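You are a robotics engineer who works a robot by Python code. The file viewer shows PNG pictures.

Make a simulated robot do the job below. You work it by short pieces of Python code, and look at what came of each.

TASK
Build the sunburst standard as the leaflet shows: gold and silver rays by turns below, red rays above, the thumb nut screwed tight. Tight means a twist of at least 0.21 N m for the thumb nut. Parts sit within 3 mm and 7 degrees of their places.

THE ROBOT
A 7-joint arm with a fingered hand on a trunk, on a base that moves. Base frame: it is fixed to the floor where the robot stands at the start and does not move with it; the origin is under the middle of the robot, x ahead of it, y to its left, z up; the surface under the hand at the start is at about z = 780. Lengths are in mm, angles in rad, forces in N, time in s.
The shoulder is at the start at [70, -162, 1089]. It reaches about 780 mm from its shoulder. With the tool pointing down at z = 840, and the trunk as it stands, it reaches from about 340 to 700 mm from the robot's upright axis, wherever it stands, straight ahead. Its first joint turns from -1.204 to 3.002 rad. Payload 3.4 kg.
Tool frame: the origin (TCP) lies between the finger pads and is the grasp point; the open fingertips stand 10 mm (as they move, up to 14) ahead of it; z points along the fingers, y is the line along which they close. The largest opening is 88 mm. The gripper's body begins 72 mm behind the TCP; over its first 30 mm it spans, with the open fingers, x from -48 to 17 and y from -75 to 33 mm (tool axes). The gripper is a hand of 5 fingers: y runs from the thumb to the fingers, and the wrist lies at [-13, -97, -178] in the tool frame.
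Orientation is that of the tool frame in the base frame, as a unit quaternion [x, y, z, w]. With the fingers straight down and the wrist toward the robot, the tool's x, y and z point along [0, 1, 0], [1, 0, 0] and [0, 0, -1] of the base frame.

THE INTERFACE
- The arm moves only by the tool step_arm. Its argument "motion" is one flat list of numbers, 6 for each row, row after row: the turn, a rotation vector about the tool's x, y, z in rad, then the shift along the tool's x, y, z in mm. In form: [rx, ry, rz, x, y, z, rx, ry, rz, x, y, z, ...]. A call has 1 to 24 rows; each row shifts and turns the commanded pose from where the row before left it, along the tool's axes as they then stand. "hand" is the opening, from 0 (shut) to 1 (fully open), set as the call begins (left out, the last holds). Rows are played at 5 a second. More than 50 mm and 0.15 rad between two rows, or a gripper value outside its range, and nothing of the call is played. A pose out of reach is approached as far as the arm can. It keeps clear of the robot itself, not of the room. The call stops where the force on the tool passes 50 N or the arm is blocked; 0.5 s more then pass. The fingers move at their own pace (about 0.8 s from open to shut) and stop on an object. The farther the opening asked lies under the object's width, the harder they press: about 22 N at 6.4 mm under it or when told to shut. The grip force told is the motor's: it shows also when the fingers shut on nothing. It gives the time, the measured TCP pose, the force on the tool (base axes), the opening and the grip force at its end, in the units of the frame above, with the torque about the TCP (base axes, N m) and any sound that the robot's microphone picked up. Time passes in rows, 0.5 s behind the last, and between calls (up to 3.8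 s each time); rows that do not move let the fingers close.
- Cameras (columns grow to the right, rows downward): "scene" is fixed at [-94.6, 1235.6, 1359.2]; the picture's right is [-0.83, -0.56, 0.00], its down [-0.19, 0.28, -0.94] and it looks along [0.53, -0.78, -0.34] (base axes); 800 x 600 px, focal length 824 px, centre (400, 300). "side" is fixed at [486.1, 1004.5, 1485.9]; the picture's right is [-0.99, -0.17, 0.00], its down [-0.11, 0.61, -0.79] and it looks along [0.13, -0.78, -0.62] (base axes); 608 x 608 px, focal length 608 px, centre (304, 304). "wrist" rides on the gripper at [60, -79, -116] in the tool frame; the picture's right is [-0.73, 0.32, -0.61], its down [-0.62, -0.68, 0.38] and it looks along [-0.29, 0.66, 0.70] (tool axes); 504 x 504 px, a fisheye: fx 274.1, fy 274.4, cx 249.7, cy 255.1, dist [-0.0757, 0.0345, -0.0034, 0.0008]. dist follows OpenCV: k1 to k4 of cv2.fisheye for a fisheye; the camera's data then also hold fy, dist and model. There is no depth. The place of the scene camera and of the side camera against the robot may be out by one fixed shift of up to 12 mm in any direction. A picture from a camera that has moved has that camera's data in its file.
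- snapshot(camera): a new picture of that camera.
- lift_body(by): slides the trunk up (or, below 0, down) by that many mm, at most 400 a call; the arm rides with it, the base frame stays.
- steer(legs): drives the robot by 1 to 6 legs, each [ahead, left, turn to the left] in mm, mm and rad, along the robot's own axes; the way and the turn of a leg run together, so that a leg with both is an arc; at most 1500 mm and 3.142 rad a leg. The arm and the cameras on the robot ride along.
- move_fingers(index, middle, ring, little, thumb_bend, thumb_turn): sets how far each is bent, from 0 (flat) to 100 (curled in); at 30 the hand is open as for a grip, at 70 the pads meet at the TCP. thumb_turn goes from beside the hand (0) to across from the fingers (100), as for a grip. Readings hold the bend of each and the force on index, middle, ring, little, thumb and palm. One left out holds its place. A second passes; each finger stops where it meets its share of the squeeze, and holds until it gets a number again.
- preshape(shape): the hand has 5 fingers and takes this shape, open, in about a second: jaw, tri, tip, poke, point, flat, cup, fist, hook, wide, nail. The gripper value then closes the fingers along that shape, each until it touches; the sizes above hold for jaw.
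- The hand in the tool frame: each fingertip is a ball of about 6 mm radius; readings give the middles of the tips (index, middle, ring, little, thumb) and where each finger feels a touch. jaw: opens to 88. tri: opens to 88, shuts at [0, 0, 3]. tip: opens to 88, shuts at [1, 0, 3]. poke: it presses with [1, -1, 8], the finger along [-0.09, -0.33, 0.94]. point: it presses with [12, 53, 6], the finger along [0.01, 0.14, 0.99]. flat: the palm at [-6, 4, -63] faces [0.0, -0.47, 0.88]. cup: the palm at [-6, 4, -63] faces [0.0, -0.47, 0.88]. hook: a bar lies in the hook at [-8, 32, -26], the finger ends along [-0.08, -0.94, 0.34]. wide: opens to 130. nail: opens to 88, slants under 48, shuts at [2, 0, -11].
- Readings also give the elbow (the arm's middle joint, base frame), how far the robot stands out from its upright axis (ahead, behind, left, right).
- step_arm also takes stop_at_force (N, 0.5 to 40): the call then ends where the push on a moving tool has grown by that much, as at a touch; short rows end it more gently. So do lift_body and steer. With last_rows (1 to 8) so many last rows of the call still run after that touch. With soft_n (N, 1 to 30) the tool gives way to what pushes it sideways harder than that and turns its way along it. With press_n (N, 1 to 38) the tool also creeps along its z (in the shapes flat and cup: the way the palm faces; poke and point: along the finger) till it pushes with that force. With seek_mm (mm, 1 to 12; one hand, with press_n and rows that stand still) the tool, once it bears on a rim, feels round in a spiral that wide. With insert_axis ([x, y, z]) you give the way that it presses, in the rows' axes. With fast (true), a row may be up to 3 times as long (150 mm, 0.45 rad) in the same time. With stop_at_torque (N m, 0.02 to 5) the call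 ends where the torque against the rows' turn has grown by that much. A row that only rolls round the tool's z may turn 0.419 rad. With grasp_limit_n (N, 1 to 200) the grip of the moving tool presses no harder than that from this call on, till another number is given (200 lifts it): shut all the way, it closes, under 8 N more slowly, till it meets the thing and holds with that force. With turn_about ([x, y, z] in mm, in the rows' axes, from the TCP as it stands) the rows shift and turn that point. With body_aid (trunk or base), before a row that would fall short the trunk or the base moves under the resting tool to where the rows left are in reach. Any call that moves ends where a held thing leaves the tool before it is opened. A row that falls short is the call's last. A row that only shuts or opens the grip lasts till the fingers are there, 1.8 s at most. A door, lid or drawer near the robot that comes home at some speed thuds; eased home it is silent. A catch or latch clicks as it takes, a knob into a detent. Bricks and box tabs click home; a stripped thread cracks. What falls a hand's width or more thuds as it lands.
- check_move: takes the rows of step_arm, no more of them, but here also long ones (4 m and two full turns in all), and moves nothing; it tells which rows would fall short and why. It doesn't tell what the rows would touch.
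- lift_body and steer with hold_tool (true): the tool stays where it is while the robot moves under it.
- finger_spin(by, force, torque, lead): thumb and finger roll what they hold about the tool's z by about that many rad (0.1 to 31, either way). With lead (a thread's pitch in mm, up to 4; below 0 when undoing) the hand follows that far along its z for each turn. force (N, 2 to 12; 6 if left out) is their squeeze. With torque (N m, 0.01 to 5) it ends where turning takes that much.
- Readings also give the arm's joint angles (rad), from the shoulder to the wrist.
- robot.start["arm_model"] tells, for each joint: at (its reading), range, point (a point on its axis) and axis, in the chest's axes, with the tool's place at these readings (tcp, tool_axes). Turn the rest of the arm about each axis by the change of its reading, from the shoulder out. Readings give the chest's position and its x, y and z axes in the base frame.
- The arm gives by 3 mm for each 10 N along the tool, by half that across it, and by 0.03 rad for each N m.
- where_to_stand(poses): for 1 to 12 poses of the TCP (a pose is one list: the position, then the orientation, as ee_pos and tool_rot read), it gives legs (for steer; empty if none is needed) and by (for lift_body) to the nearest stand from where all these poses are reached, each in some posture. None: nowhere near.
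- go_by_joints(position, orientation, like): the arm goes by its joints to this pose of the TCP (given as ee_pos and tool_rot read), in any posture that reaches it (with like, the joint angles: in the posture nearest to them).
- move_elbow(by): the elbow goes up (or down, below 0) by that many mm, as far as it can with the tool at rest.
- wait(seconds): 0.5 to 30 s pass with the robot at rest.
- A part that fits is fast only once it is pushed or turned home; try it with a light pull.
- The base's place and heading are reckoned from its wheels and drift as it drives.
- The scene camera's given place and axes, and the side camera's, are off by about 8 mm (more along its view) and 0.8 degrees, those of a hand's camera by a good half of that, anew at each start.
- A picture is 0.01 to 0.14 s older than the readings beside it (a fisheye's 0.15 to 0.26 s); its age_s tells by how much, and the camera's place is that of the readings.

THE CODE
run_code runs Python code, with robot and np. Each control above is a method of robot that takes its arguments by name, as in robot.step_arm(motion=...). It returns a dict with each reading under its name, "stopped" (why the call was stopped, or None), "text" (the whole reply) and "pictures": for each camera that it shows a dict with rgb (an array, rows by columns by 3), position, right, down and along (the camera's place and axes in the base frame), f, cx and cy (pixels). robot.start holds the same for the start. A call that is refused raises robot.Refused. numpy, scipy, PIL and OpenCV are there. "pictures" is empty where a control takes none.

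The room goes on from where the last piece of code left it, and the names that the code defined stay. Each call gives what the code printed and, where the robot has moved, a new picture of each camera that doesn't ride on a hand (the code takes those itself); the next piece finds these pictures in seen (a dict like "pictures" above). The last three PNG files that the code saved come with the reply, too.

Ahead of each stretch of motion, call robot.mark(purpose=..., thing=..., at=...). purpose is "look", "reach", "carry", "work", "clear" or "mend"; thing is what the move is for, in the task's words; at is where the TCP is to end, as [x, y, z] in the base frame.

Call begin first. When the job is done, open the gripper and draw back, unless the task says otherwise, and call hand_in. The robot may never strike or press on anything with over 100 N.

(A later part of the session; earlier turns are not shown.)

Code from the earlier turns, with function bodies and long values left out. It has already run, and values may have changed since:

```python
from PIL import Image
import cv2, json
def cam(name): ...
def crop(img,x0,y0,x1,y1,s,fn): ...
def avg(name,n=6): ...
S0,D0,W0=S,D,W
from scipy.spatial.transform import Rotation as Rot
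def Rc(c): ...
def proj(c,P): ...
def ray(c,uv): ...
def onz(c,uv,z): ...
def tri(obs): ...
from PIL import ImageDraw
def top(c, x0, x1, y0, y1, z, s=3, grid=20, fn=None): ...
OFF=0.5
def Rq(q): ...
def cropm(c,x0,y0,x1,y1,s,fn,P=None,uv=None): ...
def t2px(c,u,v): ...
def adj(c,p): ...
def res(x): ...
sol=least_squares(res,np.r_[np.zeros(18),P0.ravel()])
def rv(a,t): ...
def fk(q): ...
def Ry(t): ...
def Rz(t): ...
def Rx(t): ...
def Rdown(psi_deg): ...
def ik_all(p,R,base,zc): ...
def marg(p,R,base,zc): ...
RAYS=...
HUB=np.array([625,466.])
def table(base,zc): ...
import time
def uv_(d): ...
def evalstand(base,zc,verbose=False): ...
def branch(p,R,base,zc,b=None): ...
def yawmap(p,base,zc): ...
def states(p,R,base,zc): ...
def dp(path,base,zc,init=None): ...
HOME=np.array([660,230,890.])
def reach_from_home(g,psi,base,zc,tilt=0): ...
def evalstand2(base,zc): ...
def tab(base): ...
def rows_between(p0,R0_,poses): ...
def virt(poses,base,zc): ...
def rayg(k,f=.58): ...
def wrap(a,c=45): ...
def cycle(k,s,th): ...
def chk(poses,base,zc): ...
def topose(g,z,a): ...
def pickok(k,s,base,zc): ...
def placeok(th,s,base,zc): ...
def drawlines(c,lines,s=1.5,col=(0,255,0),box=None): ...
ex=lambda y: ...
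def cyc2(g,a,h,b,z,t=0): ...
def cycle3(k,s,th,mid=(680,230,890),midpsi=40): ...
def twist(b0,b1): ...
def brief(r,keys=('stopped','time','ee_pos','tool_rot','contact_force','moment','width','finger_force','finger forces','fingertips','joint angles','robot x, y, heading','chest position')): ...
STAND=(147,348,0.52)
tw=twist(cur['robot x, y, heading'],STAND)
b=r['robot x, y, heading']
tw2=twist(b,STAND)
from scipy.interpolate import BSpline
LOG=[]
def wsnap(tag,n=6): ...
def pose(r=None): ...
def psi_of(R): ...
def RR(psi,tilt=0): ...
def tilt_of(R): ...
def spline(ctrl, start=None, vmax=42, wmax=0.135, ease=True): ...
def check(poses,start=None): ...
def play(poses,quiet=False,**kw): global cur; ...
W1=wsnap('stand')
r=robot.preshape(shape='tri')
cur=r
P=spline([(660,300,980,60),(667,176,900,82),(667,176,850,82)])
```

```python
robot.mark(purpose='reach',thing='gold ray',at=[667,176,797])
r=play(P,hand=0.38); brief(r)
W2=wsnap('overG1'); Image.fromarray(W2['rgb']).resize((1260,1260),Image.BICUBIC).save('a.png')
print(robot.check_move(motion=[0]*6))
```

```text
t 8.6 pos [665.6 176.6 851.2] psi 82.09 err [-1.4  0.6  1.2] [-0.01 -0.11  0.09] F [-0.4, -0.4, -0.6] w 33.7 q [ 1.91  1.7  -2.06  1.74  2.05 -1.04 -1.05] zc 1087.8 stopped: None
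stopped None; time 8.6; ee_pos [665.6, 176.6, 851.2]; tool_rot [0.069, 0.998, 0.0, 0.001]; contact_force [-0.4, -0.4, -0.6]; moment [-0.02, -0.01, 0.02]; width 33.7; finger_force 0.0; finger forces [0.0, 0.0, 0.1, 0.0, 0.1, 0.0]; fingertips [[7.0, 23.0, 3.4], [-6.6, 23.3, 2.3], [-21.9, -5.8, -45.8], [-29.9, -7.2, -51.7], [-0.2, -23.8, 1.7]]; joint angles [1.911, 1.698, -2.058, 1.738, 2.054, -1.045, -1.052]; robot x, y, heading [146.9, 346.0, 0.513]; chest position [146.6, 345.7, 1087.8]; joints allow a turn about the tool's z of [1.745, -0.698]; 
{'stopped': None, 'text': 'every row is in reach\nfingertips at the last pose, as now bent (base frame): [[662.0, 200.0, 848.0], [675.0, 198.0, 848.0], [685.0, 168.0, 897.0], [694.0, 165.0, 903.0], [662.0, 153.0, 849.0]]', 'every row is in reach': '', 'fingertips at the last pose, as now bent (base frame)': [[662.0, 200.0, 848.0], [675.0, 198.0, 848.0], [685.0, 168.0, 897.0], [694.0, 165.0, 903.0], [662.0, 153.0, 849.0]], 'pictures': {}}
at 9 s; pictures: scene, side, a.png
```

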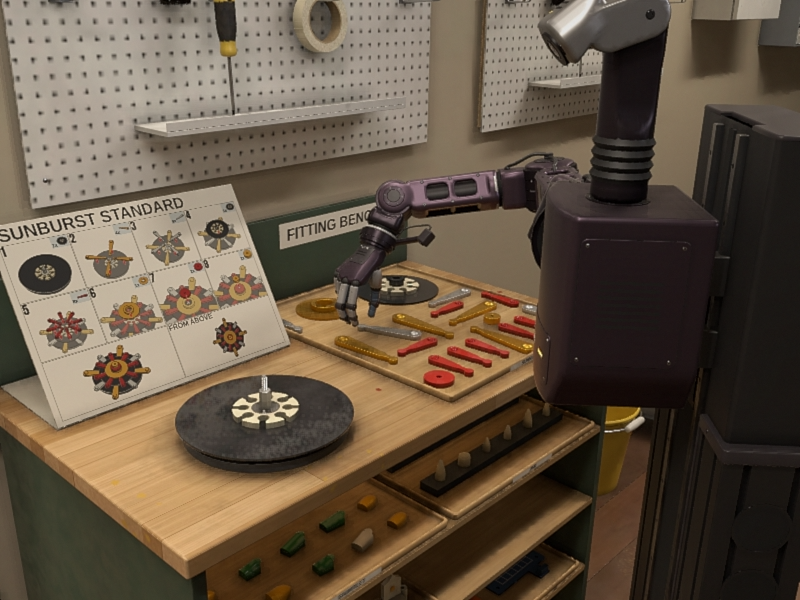

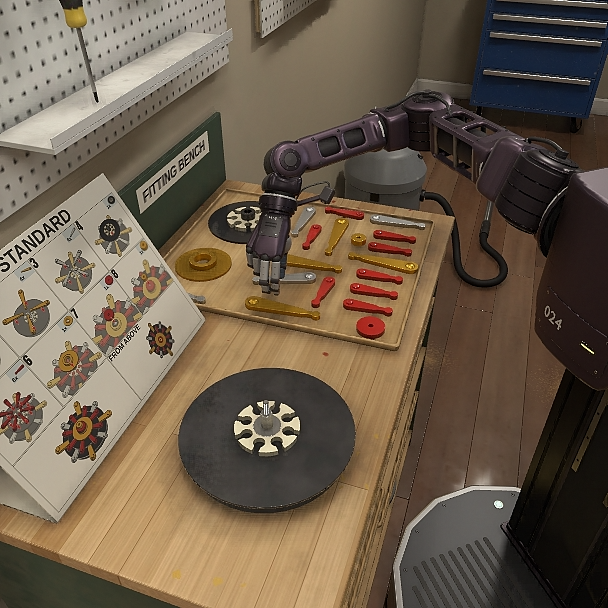

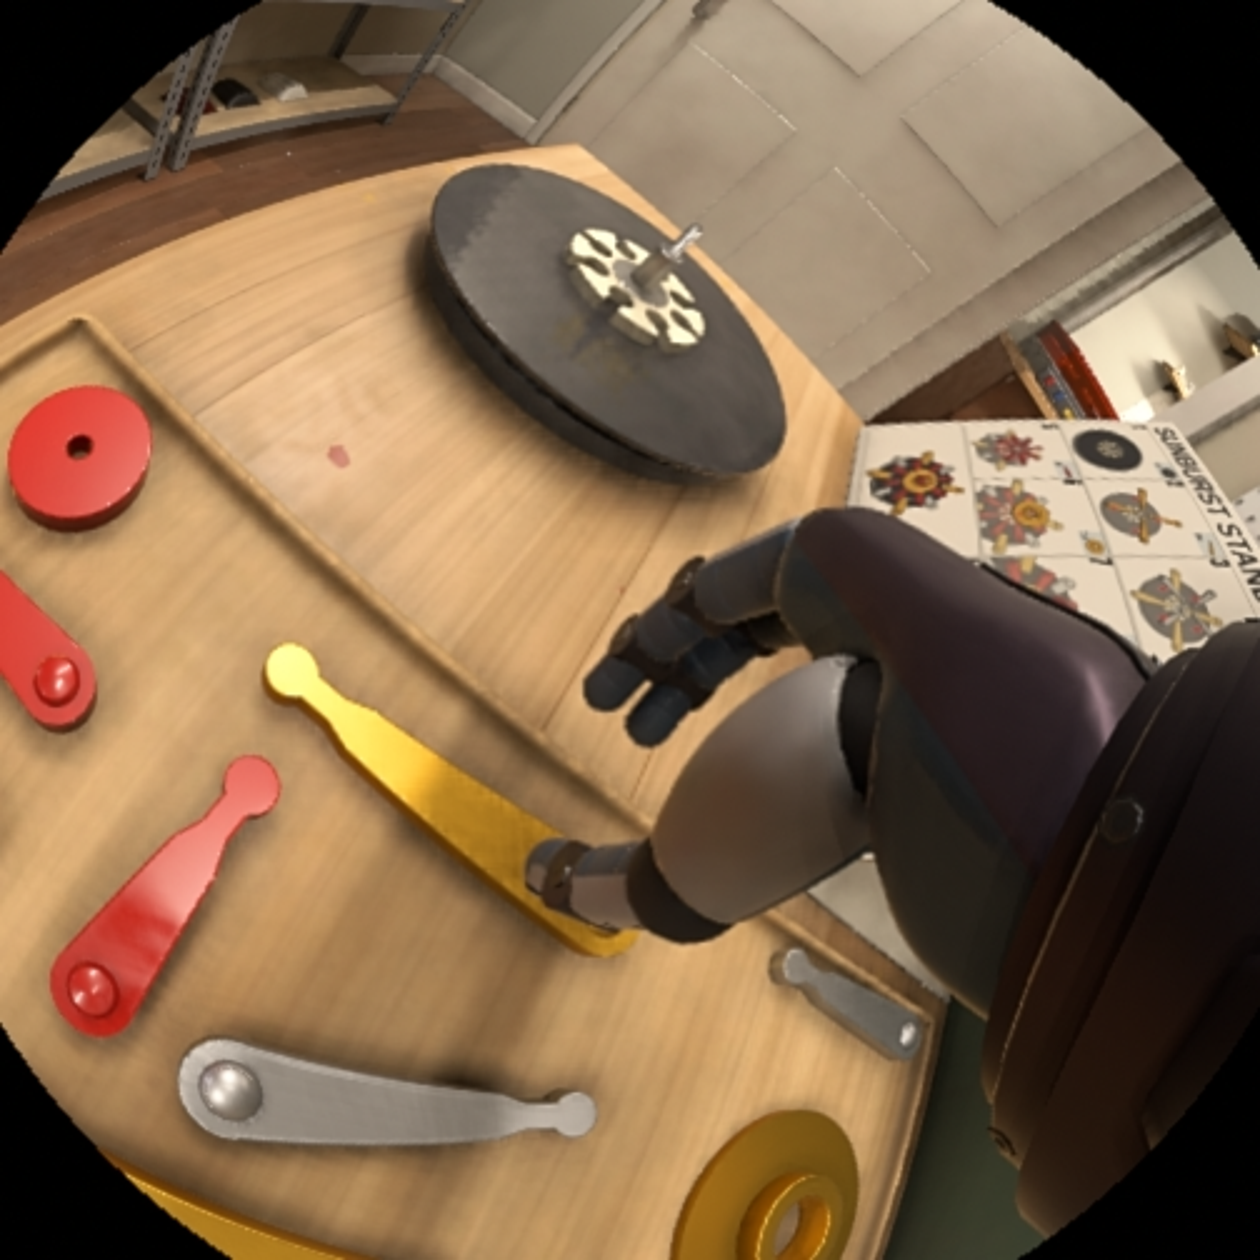

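```python
CAL=np.r_[Rc(W0)@sol.x[12:15],Rc(W0)@sol.x[15:18]]
def cal(c,p=None,d=None):
    p=CAL if p is None else p
    R=Rc(c); R=Rot.from_matrix(R.T).as_matrix().T
    o=dict(c); pos=np.array(c['position'],float)+R.T@p[:3]; Rw=R.T@Rot.from_rotvec(p[3:6]).as_matrix()
    if d is not None: pos=pos+d[:3]; Rw=Rot.from_rotvec(d[3:6]).as_matrix()@Rw
    o['position']=pos; o['right'],o['down'],o['along']=Rw.T
    return o
print(CAL)
top(cal(W2),560,750,40,230,794,6.5,10,'a.png');top(cal(W1),565,685,405,525,818,9,10,'b.png');top(cal(W1),560,750,40,230,794,5,10,'c.png')
```

```text
[ 2.26996395 -1.91301132 -0.96615457  0.00391224  0.00017793 -0.00111555]
at 9 s; pictures: a.png, b.png, c.png
```

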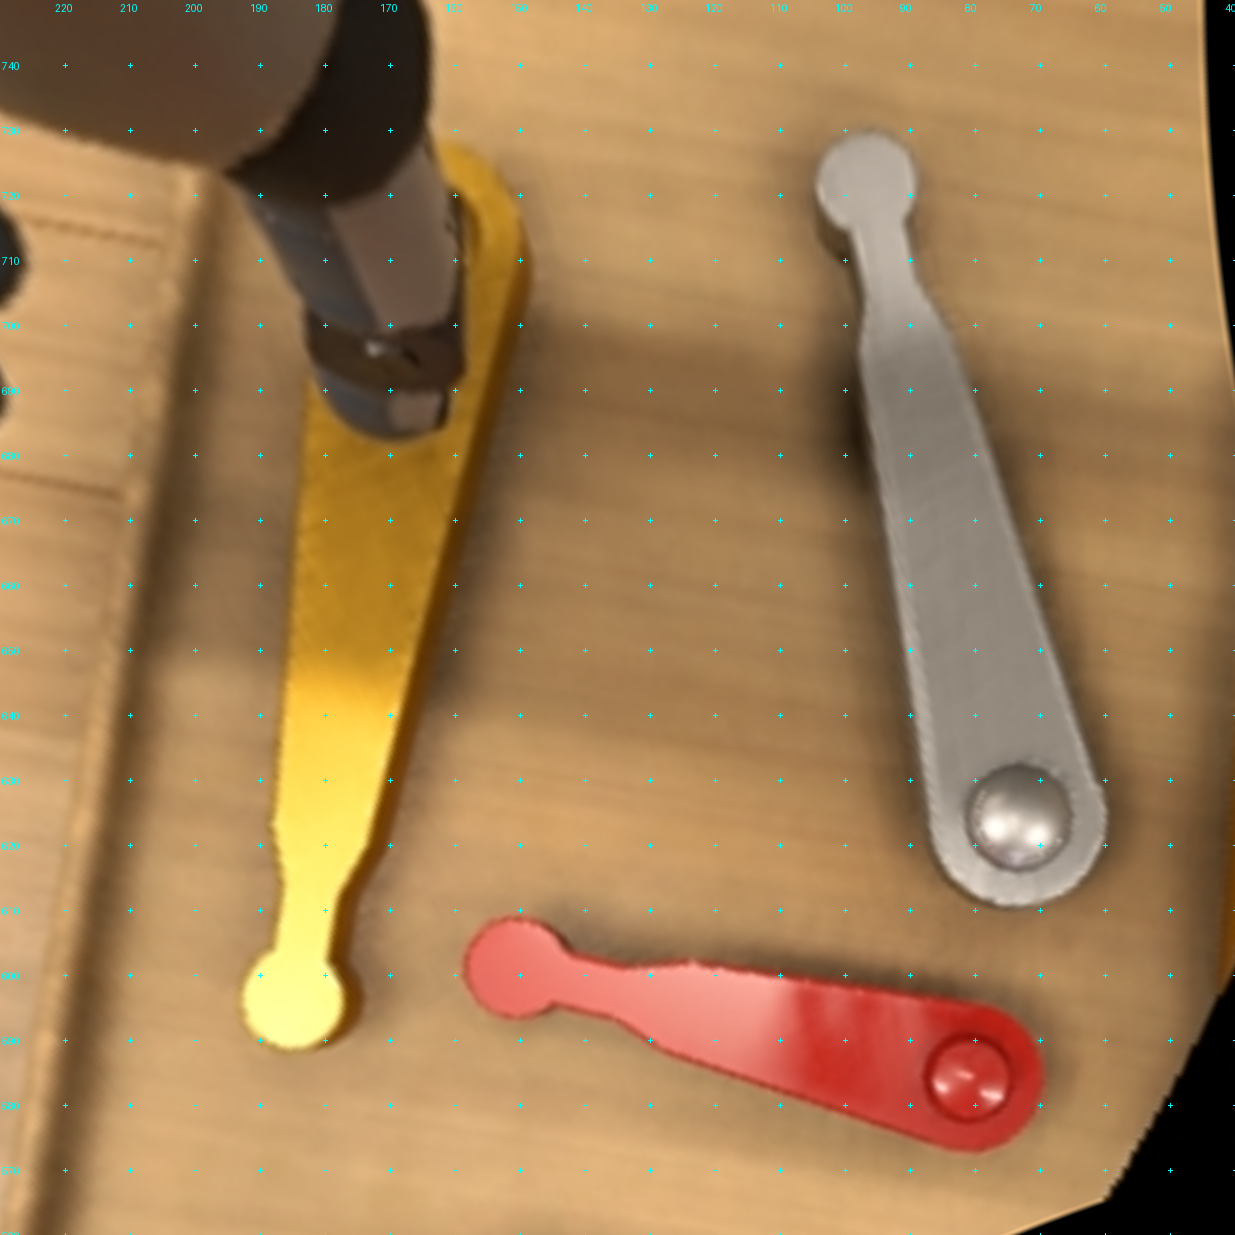

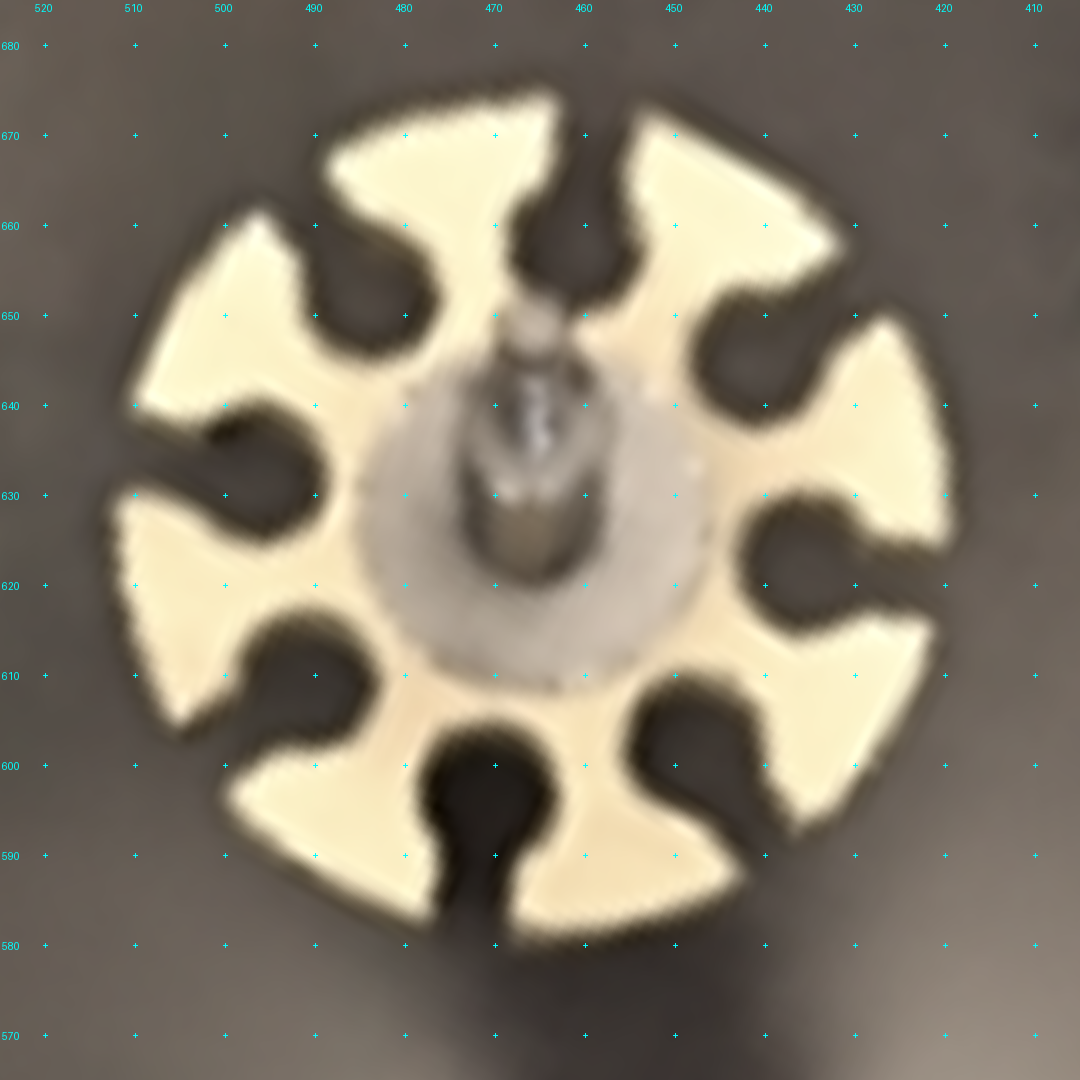

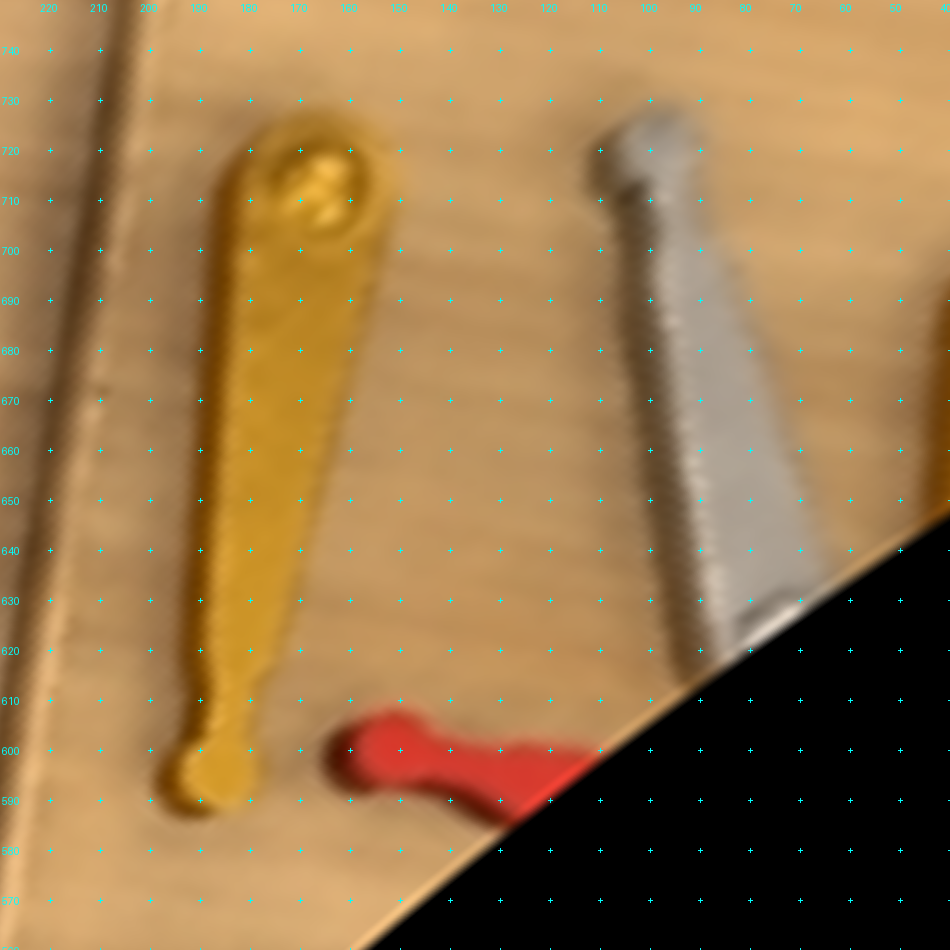

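```python
from scipy.ndimage import map_coordinates, gaussian_filter1d
def arc(cx,cy,r,a0,a1,n):
    a=np.radians(np.linspace(a0,a1,n)); N=np.c_[np.cos(a),np.sin(a)]; return np.array([cx,cy])+r*N,N
def seg(p,q,n,sgn):
    p=np.array(p,float);q=np.array(q,float); t=np.linspace(0,1,n)[:,None]; d=(q-p)/np.linalg.norm(q-p)
    return p+(q-p)*t,np.tile(sgn*np.array([-d[1],d[0]]),(n,1))
SHP={'rb':7.6,'wn':4.0,'w26':6.8,'LG':119.,'rG':15.,'LS':100.5,'rS':13.5,'LR':71.5,'rR':11.2,'Rs':30.5,'rs':8.0,'ws':4.6,'Ro':47.,'Rb':122.,'zt':794.,'th':8.,'zh':818.,'zb':810.,'Rcap':27.,'zcap':796.}
def ray_contour(t,sh):
    L=sh['L'+t];rw=sh['r'+t]; parts=[arc(0,0,sh['rb'],48,312,30),arc(L,0,rw,-88,88,18)]
    n={'G':22,'S':18,'R':12}[t]
    for s in (1,-1):
        parts.append(seg((9,s*sh['wn']),(15,s*sh['wn']),4,s))
        f=lambda x:sh['w26']+(rw*1.003-sh['w26'])*(x-26)/(L-26)
        parts.append(seg((30,s*f(30)),(L-3,s*f(L-3)),n,s))
    return np.vstack([p[0] for p in parts]),np.vstack([p[1] for p in parts])
def hub_contour(sh):
    P=[];N=[]
    p,n=arc(sh['Rs'],0,sh['rs'],55,305,18); parts=[(p,-n)]
    for s in (1,-1): parts.append(seg((sh['Rs']+9,s*sh['ws']),(sh['Ro']-2.5,s*sh['ws']),4,-s))
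    parts.append(arc(0,0,sh['Ro'],10,35,5))
    p=np.vstack([a for a,b in parts]);n=np.vstack([b for a,b in parts])
    for k in range(8): R=Rz(k*np.pi/4)[:2,:2]; P.append(p@R.T);N.append(n@R.T)
    return np.vstack(P),np.vstack(N)
def place2(P,N,x,y,a,z):
    R=Rz(a)[:2,:2]; return np.c_[P@R.T+[x,y],np.full(len(P),z)],np.c_[N@R.T,np.zeros(len(P))]
def inner_ok(kind,col):
    r,g,b=col.T; s=r+g+b+1e-6
    if kind=='G': return (r>90)&((b/r<0.36)|((g>225)&(b/r<0.75)))&(g/r>0.55)
    if kind=='R': return (r>110)&(g/r<0.62)&(b/(g+1)>0.72)
    if kind=='S': return (r>85)&(b/r>0.76)
    if kind=='H': return (g>125)&(b/r>0.55)&(b/r<0.93)
    if kind=='K': return (s<400)&(b/r>0.72)
    return np.ones(len(r),bool)
def edges(c,P,N,kind,win=3.,th=8.,up=np.array([0,0,1.]),mask=None):
    uv=proj(c,P); T=np.cross(up,N); tt=proj(c,P+.2*T)-uv; tt/=np.linalg.norm(tt,axis=1,keepdims=True)
    n=np.c_[tt[:,1],-tt[:,0]]; n*=np.sign(((proj(c,P+.2*N)-uv)*n).sum(1))[:,None]
    wall=((proj(c,P-th*up)-uv)*n).sum(1)
    s=np.arange(-win-3,win+3.01,.25); img=c['rgb'].astype(np.float32); pr=0
    for o in (-.7,0,.7):
        X=uv[:,None]+s[None,:,None]*n[:,None]+o*tt[:,None]-OFF
        pr=pr+cv2.remap(img,X[...,0].astype(np.float32),X[...,1].astype(np.float32),cv2.INTER_CUBIC)/3
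    g=gaussian_filter1d(pr,2.0,axis=1,order=1)*4
    gm=np.linalg.norm(g,axis=2); off=np.zeros(len(P)); q=np.zeros(len(P)); col=np.zeros((len(P),3))
    for i in range(len(P)):
        a=gm[i]; k=np.where((a[1:-1]>=a[:-2])&(a[1:-1]>a[2:])&(np.abs(s[1:-1])<=win))[0]+1
        if not len(k): continue
        ci=pr[i,np.maximum(k-8,0)]; ok=inner_ok(kind,ci)
        if wall[i]>1.5 and kind!='K': ok&=g[i,k].sum(1)<0
        if not ok.any(): continue
        k=k[ok]; j=k[np.argmax(a[k]*np.exp(-.5*(s[k]/(.7*win))**2))]
        off[i]=s[j]+.25*.5*(a[j-1]-a[j+1])/(a[j-1]-2*a[j]+a[j+1]-1e-9); q[i]=a[j]
    H,Wd=c['rgb'].shape[:2]
    vis=(uv[:,0]>6)&(uv[:,0]<Wd-6)&(uv[:,1]>6)&(uv[:,1]<H-6)&(((P-c['position'])@np.array(c['along']))>10)
    if c.get('model')=='fisheye':
        vis&=np.hypot(uv[:,0]-250,uv[:,1]-255)<278
        m=HM if mask is None else mask; ii=np.clip(uv.astype(int),0,503); vis&=~m[ii[:,1],ii[:,0]]
    w=np.where(vis&(q>7),np.minimum(1,q/18),0)*np.where((wall>0.3)&(wall<2.5)&(kind!='H'),0.3,1)
    return uv+off[:,None]*n,n,w
def polymask(polys):
    m=np.zeros((504,504),np.uint8)
    for p in polys: cv2.fillPoly(m,[np.array(p,np.int32)],1)
    return m>0
HM=polymask([np.array([(790,510),(860,495),(1000,560),(1260,610),(1260,1260),(1010,1240),(975,1020),(900,960),(860,870),(720,940),(650,930),(640,830),(680,750),(770,660),(770,560)])/2.5])
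def handmask(c,pad=1.5):
    # fixed palm + fingers from the tip readings
    m=HM.astype(np.uint8).copy(); p,R=pose(c['rd']); cc=cal(c); tips=np.array(c['rd']['fingertips'])
    for i,root in ((0,(316,228)),(1,(320,245)),(4,(275,350))):
        P=p+R@tips[i]; u=proj(cc,P); rad=274*(7+pad)/np.linalg.norm(P-cc['position'])
        pts=[u,root] if i==4 else [u,proj(cc,p+R@(tips[i]+[1,14,-25])),root]
        for a,b in zip(pts[:-1],pts[1:]): cv2.line(m,tuple(int(x) for x in a),tuple(int(x) for x in b),1,int(2*rad))
    return m>0
OBJ={k:np.array([b[0]-1.5,b[1]-4,np.arctan2(t[1]-b[1],t[0]-b[0])]) for k,(b,t) in RAYS.items()}
OBJ['hub']=np.array([627.5,465.7,np.radians(-9)]); OBJ['cap']=np.array([497,202,0.])
def model(k,o,sh):
    if k=='hub': return (*place2(*hub_contour(sh),*o,sh['zh']),'H')
    if k=='cap': return (*place2(*arc(0,0,sh['Rcap'],0,354,60),*o,sh['zcap']),'R')
    return (*place2(*ray_contour(k[0],sh),*o,sh['zt']),k[0])
def show(c,items,box,s,fn,mask=None):
    im=Image.fromarray(c['rgb']).crop(box); im=im.resize((int(im.width*s),int(im.height*s)),Image.BICUBIC); d=ImageDraw.Draw(im)
    for uv,col in items:
        for u,v in (np.asarray(uv).reshape(-1,2)-box[:2])*s: d.ellipse([u-1.2,v-1.2,u+1.2,v+1.2],fill=col)
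    if mask is not None:
        for ct in cv2.findContours(mask.astype(np.uint8),cv2.RETR_LIST,cv2.CHAIN_APPROX_NONE)[0]: d.line([tuple(x) for x in (ct[:,0]+.5-box[:2])*s],fill=(255,0,255))
    if fn: im.save(fn)
    return im
it=[]
for k in ('G1','S1','R6','R1','cap','hub','S4'):
    P,N,kind=model(k,OBJ[k],SHP); e,n,w=edges(cal(W2),P,N,kind,5,mask=handmask(W2)); it+=[(proj(cal(W2),P),(0,255,0)),(e[w>0],(0,0,255))]
show(W2,it,(0,60,400,480),3,'a.png',handmask(W2)); print(W2['rd'].keys())
```

```text
dict_keys(['stopped', 'time', 'ee_pos', 'tool_rot', 'contact_force', 'moment', 'width', 'finger_force', 'shape', 'bend', 'finger forces', 'fingertips', 'joint angles', 'elbow', "joints allow a turn about the tool's z of", 'trunk travel left (down, up)', 'robot x, y, heading', 'stands out', 'chest position', 'chest axes'])
at 9 s; pictures: a.png
```

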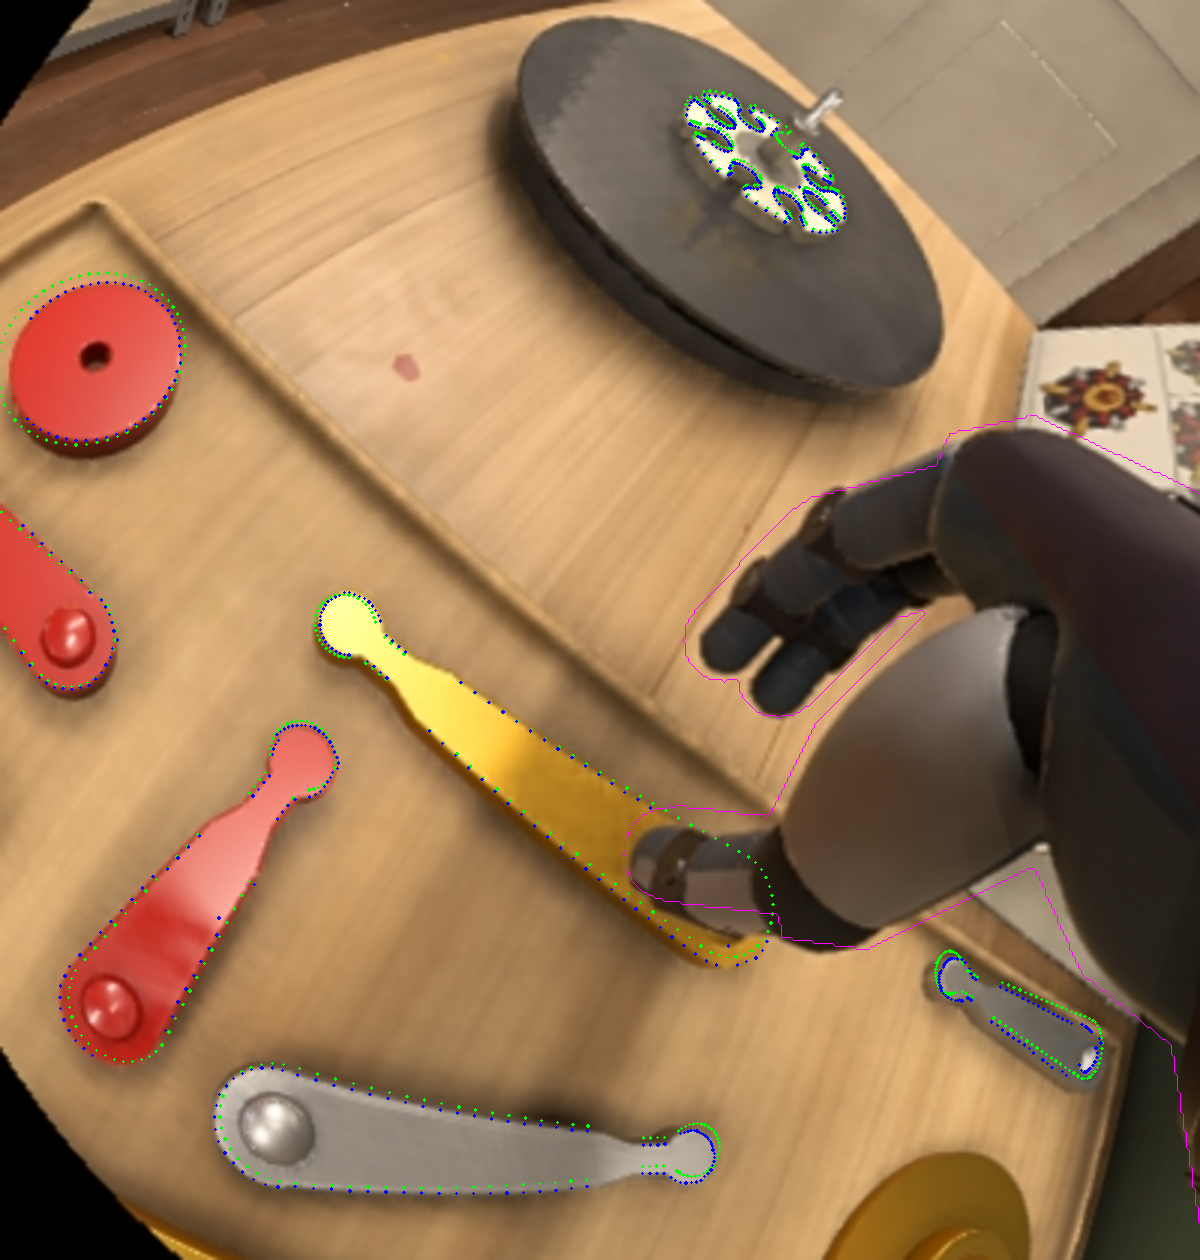

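```python
from scipy.sparse import lil_matrix
def handmask(c,pad=1.5):
    m=HM.astype(np.uint8).copy(); p,R=pose(c['rd']); cc=cal(c); tips=np.array(c['rd']['fingertips'])
    for i,root in ((0,(316,228)),(1,(320,245)),(4,(275,355))):
        P=p+R@(tips[i]+([0,-3,0] if i==4 else 0)); u=proj(cc,P); rad=274*((8.5 if i==4 else 7)+pad)/np.linalg.norm(P-cc['position'])
        pts=[u,proj(cc,p+R@(tips[i]+[0,-8,-25])),root] if i==4 else [u,proj(cc,p+R@(tips[i]+[1,14,-25])),root]
        for a,b in zip(pts[:-1],pts[1:]): cv2.line(m,tuple(int(x) for x in a),tuple(int(x) for x in b),1,int(2*rad))
    return m>0
W0['rd']={k:v for k,v in robot.start.items() if k not in('pictures','text')}; W0['tag']='start'
VIEWS=[]
def addview(c,objs,prior=(.5,.5,.5,.0015,.0015,.0015),fixed=False,d=None,wt=1.):
    v={'c':c,'objs':list(objs),'prior':np.array(prior),'fixed':fixed,'d':np.zeros(6) if d is None else np.array(d,float),'wt':wt,'mask':None if fixed else handmask(c)}
    VIEWS.append(v); return v
def vcam(v,calp=None,d=None):
    return cal(v['c'],np.zeros(6) if v['fixed'] else calp,v['d'] if d is None else d)
def detect(views,win):
    for v in views:
        c=vcam(v); v['m']={}
        for k in v['objs']:
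            P,N,kind=model(k,OBJ[k],SHP); e,n,w=edges(c,P,N,kind,win,mask=v['mask'])
            if (w>0).sum()>6: v['m'][k]=(e,n,w)
def ba(views,shkeys,freecal=True,objs=None,verbose=True):
    global CAL
    objs=objs if objs is not None else sorted({k for v in views for k in v['m']})
    x0=np.r_[CAL,[SHP[k] for k in shkeys],np.ravel([OBJ[k] for k in objs]),np.ravel([v['d'] for v in views])]
    a=6+len(shkeys); b=a+3*len(objs); sh0=np.array([SHP[k] for k in shkeys]); cal0=CAL.copy()
    def rv_(x,i):
        v=views[i]; sh=dict(SHP); sh.update(zip(shkeys,x[6:a])); c=vcam(v,x[:6],x[b+6*i:b+6*i+6]); r=[np.zeros(0)]
        for k,(e,n,w) in v['m'].items():
            o=x[a+3*objs.index(k):][:3] if k in objs else OBJ[k]
            key=(k,tuple(o),tuple(x[6:a]))
            if key not in cache: cache[key]=model(k,o,sh)[0]
            m=w>0; r.append(((proj(c,cache[key][m])-e[m])*n[m]).sum(1)*w[m])
        return np.concatenate(r)
    x=x0.copy(); sc=np.r_[[1e-2]*3,[1e-5]*3,[1e-2]*len(shkeys),[1e-2,1e-2,1e-4]*len(objs),([1e-2]*3+[1e-5]*3)*len(views)]
    pm=np.r_[np.zeros(6) if freecal else cal0,sh0,x0[a:b],np.zeros(6*len(views))]
    ps=np.r_[np.array([4,4,2,.008,.008,.008]) if freecal else [1e-5]*3+[1e-8]*3,[5.]*len(shkeys),[20,20,.3]*len(objs),np.ravel([v['prior'] for v in views])]
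    for it in range(3):
        H=np.diag(1/ps**2); g=(x-pm)/ps**2; stats=[]
        for i,v in enumerate(views):
            cache={}; r=rv_(x,i)
            if not len(r): stats.append(0); continue
            idx=list(range(0 if freecal else 6,a))+[a+3*objs.index(k)+j for k in v['m'] if k in objs for j in range(3)]+list(range(b+6*i,b+6*i+6))
            J=np.zeros((len(r),len(idx)))
            for j,ii in enumerate(idx):
                xx=x.copy(); xx[ii]+=sc[ii]; J[:,j]=(rv_(xx,i)-r)/sc[ii]
            wt=v['wt']/(1+(r/0.5)**2)/0.8**2
            H[np.ix_(idx,idx)]+=J.T@(J*wt[:,None]); g[idx]+=J.T@(r*wt); stats.append(np.median(np.abs(r)))
        x=x-np.linalg.solve(H,g)
    CAL=x[:6].copy(); SHP.update(zip(shkeys,[float(t) for t in x[6:a]]))
    for j,k in enumerate(objs): OBJ[k]=x[a+3*j:a+3*j+3].copy()
    for i,v in enumerate(views): v['d']=x[b+6*i:b+6*i+6].copy()
    if verbose:
        sd=np.sqrt(np.diag(np.linalg.inv(H)))
        print('CAL',CAL[:3].round(2),(CAL[3:]*1e3).round(1),'sd',sd[:3].round(2),(sd[3:6]*1e3).round(1)); print({k:round(SHP[k],2) for k in shkeys})
        for v,s in list(zip(views,stats))[-8:]: print('  ',v['c'].get('tag'),'med %.2f'%s,v['d'][:3].round(1),(v['d'][3:]*1e3).round(1))
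allr=list(RAYS)
S0['tag']='S';D0['tag']='D'
vS=addview(S0,[k for k in allr if k!='S4']+['hub','cap'],(20,20,20,.02,.02,.02),True,sol.x[0:6]+[-1.5,-4,0,0,0,0],.3)
vD=addview(D0,[k for k in allr if k!='S4']+['hub','cap'],(20,20,20,.02,.02,.02),True,sol.x[6:12]+[-1.5,-4,0,0,0,0],.5)
v0=addview(W0,allr+['cap'],(10,10,.5,.0015,.0015,.02),False,[-1.5,-4,0,0,0,0])
v1=addview(W1,['hub','G1','S1','S4'])
v2=addview(W2,['hub','G1','S1','S4','R6','R1','cap'])
SHP['Rcap']=26
keys=['rb','wn','w26','LG','rG','LS','rS','LR','rR','Rs','rs','ws','Ro','zt','zh','Rcap','zcap']
t0=time.time()
for win in (4,3,2,1.5,1.5):
    detect(VIEWS,win); ba(VIEWS,keys,verbose=win==1.5)
print(time.time()-t0)
for k in OBJ: print(k,OBJ[k][:2].round(1),np.degrees(OBJ[k][2]).round(1))
def showv(v,box,s,fn):
    c=vcam(v); it=[]
    for k,(e,n,w) in v['m'].items(): it+=[(proj(c,model(k,OBJ[k],SHP)[0]),(0,255,0)),(e[w>0],(0,0,255))]
    return show(v['c'],it,box,s,fn,v['mask'])
showv(v2,(0,60,400,480),3,'a.png');showv(v0,(0,90,280,400),4,'b.png');showv(vD,(180,190,440,470),4.5,'c.png')
```

```text
CAL [ 3.5  -0.15  0.58] [ 6.2 -3.3 -4.6] sd [1.81 1.95 1.58] [2.9 2.3 3.2]
{'rb': 7.57, 'wn': 4.14, 'w26': 7.25, 'LG': 118.08, 'rG': 15.54, 'LS': 99.95, 'rS': 13.46, 'LR': 71.7, 'rR': 11.43, 'Rs': 31.01, 'rs': 7.83, 'ws': 4.47, 'Ro': 46.22, 'zt': 793.38, 'zh': 815.29, 'Rcap': 24.77, 'zcap': 793.37}
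   S med 0.19 [11.8 -2.5  0.8] [  0.2  16.1 -19. ]
   D med 0.18 [ 7.3  4.7 -7.4] [  8.7   0.9 -20.9]
   start med 0.09 [-1.9 -0.5  0. ] [ -0.2  -0.8 -14.7]
   stand med 0.10 [ 0.  -0.1  0.1] [-0.7  0.2  0.2]
   overG1 med 0.16 [-0.   0.1 -0.2] [-0.1  0.8  0.2]
CAL [ 3.45 -0.11  0.61] [ 6.3 -3.4 -4.6] sd [1.81 1.95 1.58] [2.9 2.3 3.2]
{'rb': 7.57, 'wn': 4.14, 'w26': 7.25, 'LG': 118.06, 'rG': 15.58, 'LS': 99.95, 'rS': 13.46, 'LR': 71.71, 'rR': 11.43, 'Rs': 31.01, 'rs': 7.83, 'ws': 4.47, 'Ro': 46.22, 'zt': 793.29, 'zh': 815.21, 'Rcap': 24.77, 'zcap': 793.29}
   S med 0.19 [12.  -2.4  0.7] [  0.2  16.2 -19.2]
   D med 0.17 [ 7.3  4.7 -7.3] [  8.8   0.8 -21. ]
   start med 0.09 [-1.9 -0.6  0. ] [ -0.1  -0.7 -14.9]
   stand med 0.10 [ 0.  -0.1  0.1] [-0.7  0.1  0.3]
   overG1 med 0.16 [-0.   0.1 -0.2] [-0.1  0.8  0.1]
23.336769342422485
G1 [598.1 184.3] -9.2
G2 [574.2  36.6] -8.9
G3 [599.1 -20.8] -97.1
G4 [550.3 -13.8] 168.3
S1 [723.2  97.1] -166.3
S2 [679.  -80.1] -100.1
S3 [ 412.2 -149.8] -8.9
S4 [810.5 172. ] -10.0
R1 [471.4 154.4] -9.2
R2 [463.4 105.5] -9.4
R3 [455.3  56.6] -9.6
R4 [439.1 -43.5] -8.3
R5 [431.5 -91.9] -9.0
R6 [602.6 150.7] -103.1
R7 [648.3 -35.6] -99.5
R8 [ 620.1 -189.6] 169.1
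hub [628.7 464.2] -9.0
cap [499.6 201.8] 1.8
at 9 s; pictures: a.png, b.png, c.png
```

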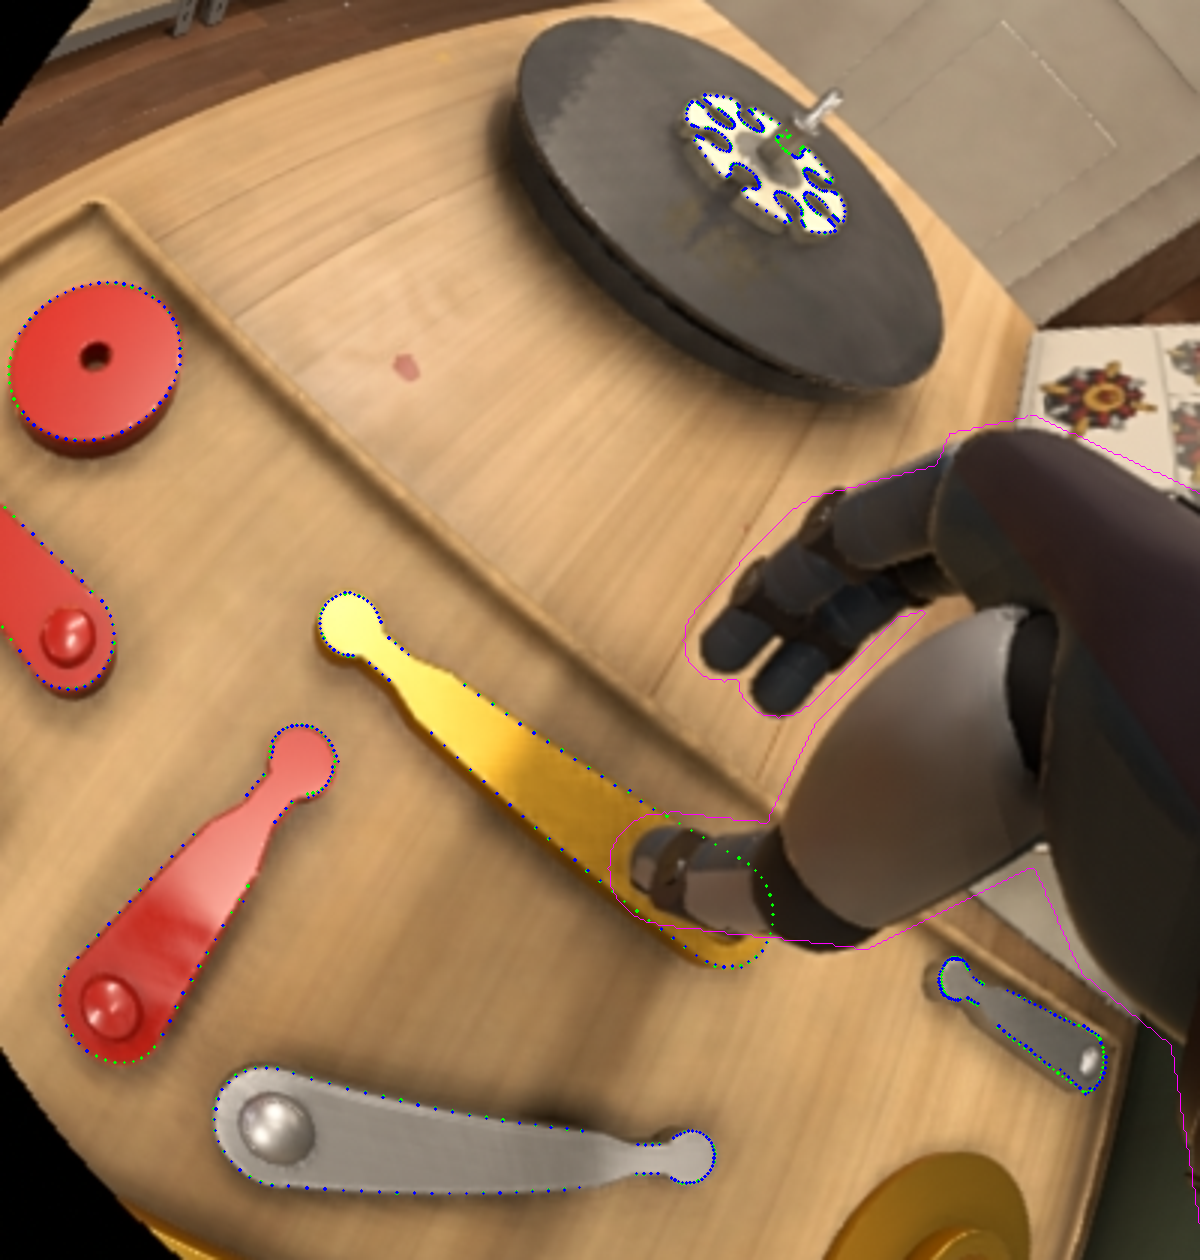

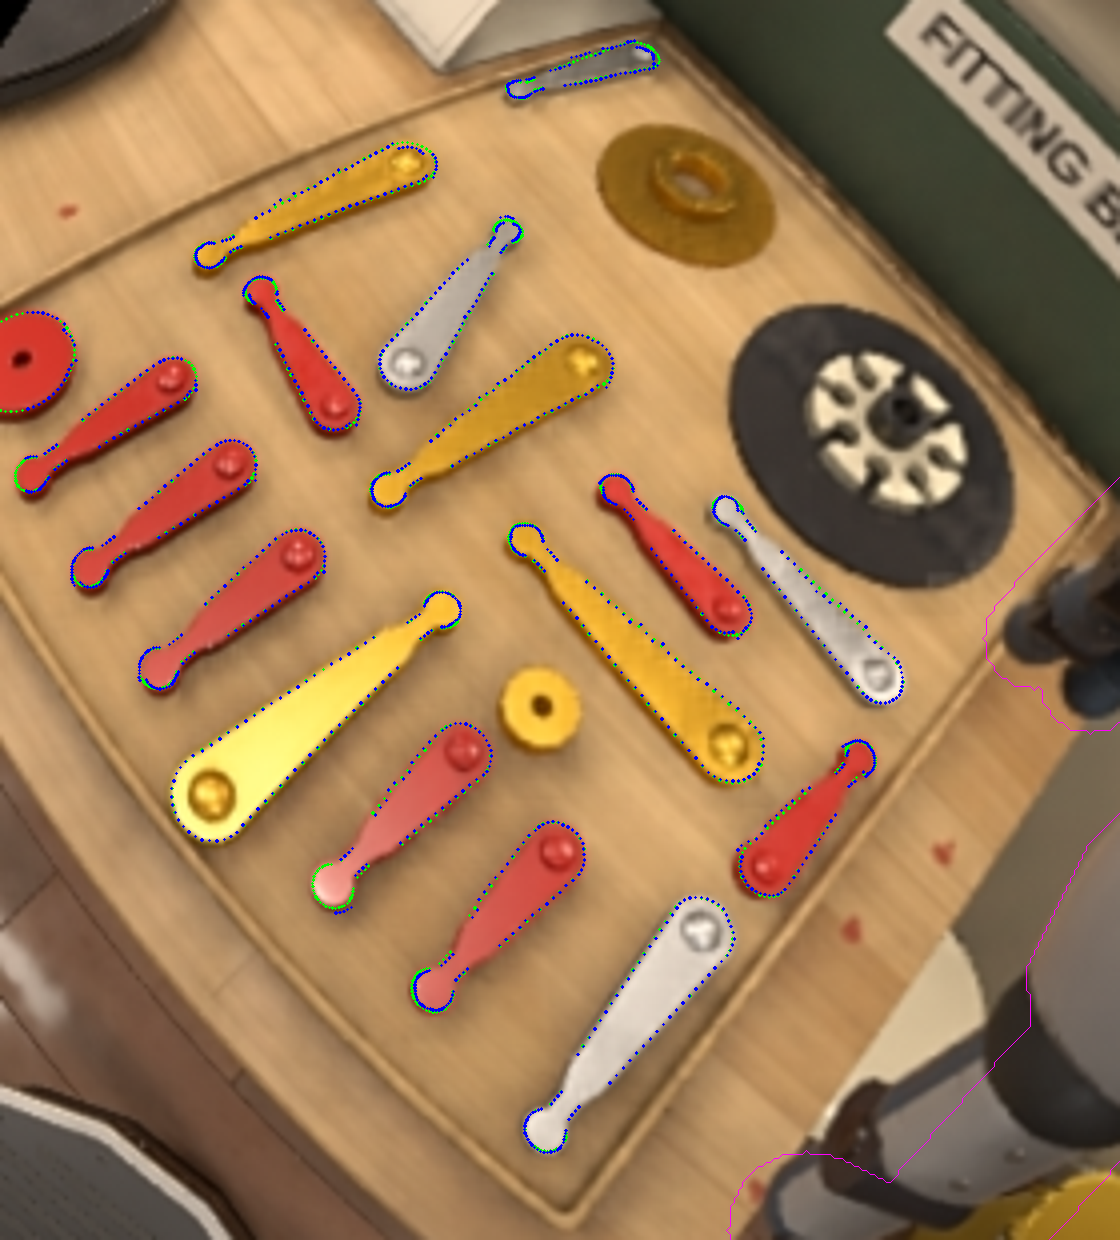

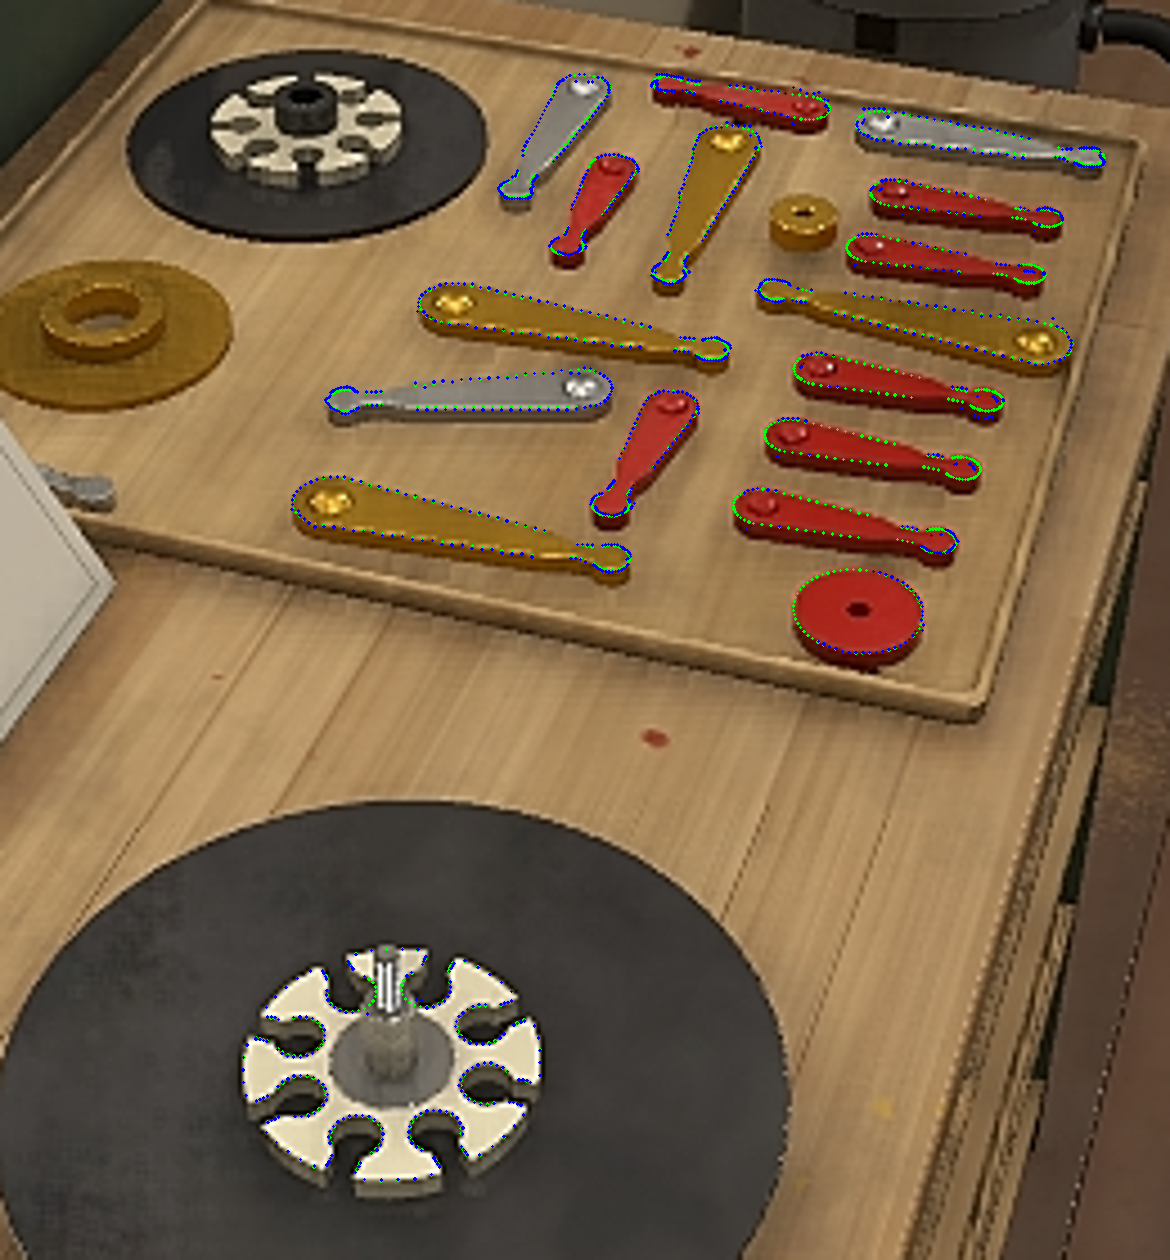

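```python
def ballc(c,P,r=6):
    d=P-np.array(c['position']); d/=np.linalg.norm(d); a=np.cross(d,[0,0,1.]); a/=np.linalg.norm(a); b=np.cross(d,a); t=np.linspace(0,2*np.pi,36)[:,None]
    return proj(c,P+r*(np.cos(t)*a+np.sin(t)*b))
def tipsw(rd): p,R=pose(rd); return p+np.array(rd['fingertips'])@R.T
c=vcam(v2); T=tipsw(W2['rd'])
P,N,_=model('G1',OBJ['G1'],SHP)
show(W2,[(ballc(c,T[i]),(0,255,0)) for i in (0,1,4)]+[(proj(c,P-[0,0,8]),(0,255,255))],(95,220,300,395),6,'a.png')
Dn=avg('side'); Sn=avg('scene'); 
def fixedcam(c,v): return cal(c,np.zeros(6),v['d'])
i1=show(Dn,[(ballc(fixedcam(Dn,vD),T[i])[::3],(0,255,0)) for i in (0,1,4)]+[(proj(vcam(vD),P-[0,0,8]),(0,255,255))],(235,255,335,335),10,'b.png')
# rim inner top edge and foot in ray frame
c=vcam(v2)
for uv in ((400,610),(540,730)): print(onz(c,np.array(uv)/2.5,793).round(1),onz(c,np.array(uv)/2.5,785).round(1))
top(c,620,720,150,230,793.3,10,10,'c.png')
```

```text
side 0.7950607398430286
scene 0.7993527777777778
[617.2 220.6 793. ] [618.1 225.8 785. ]
[674.2 211.  793. ] [677.6 215.7 785. ]
at 9 s; pictures: a.png, b.png, c.png
```

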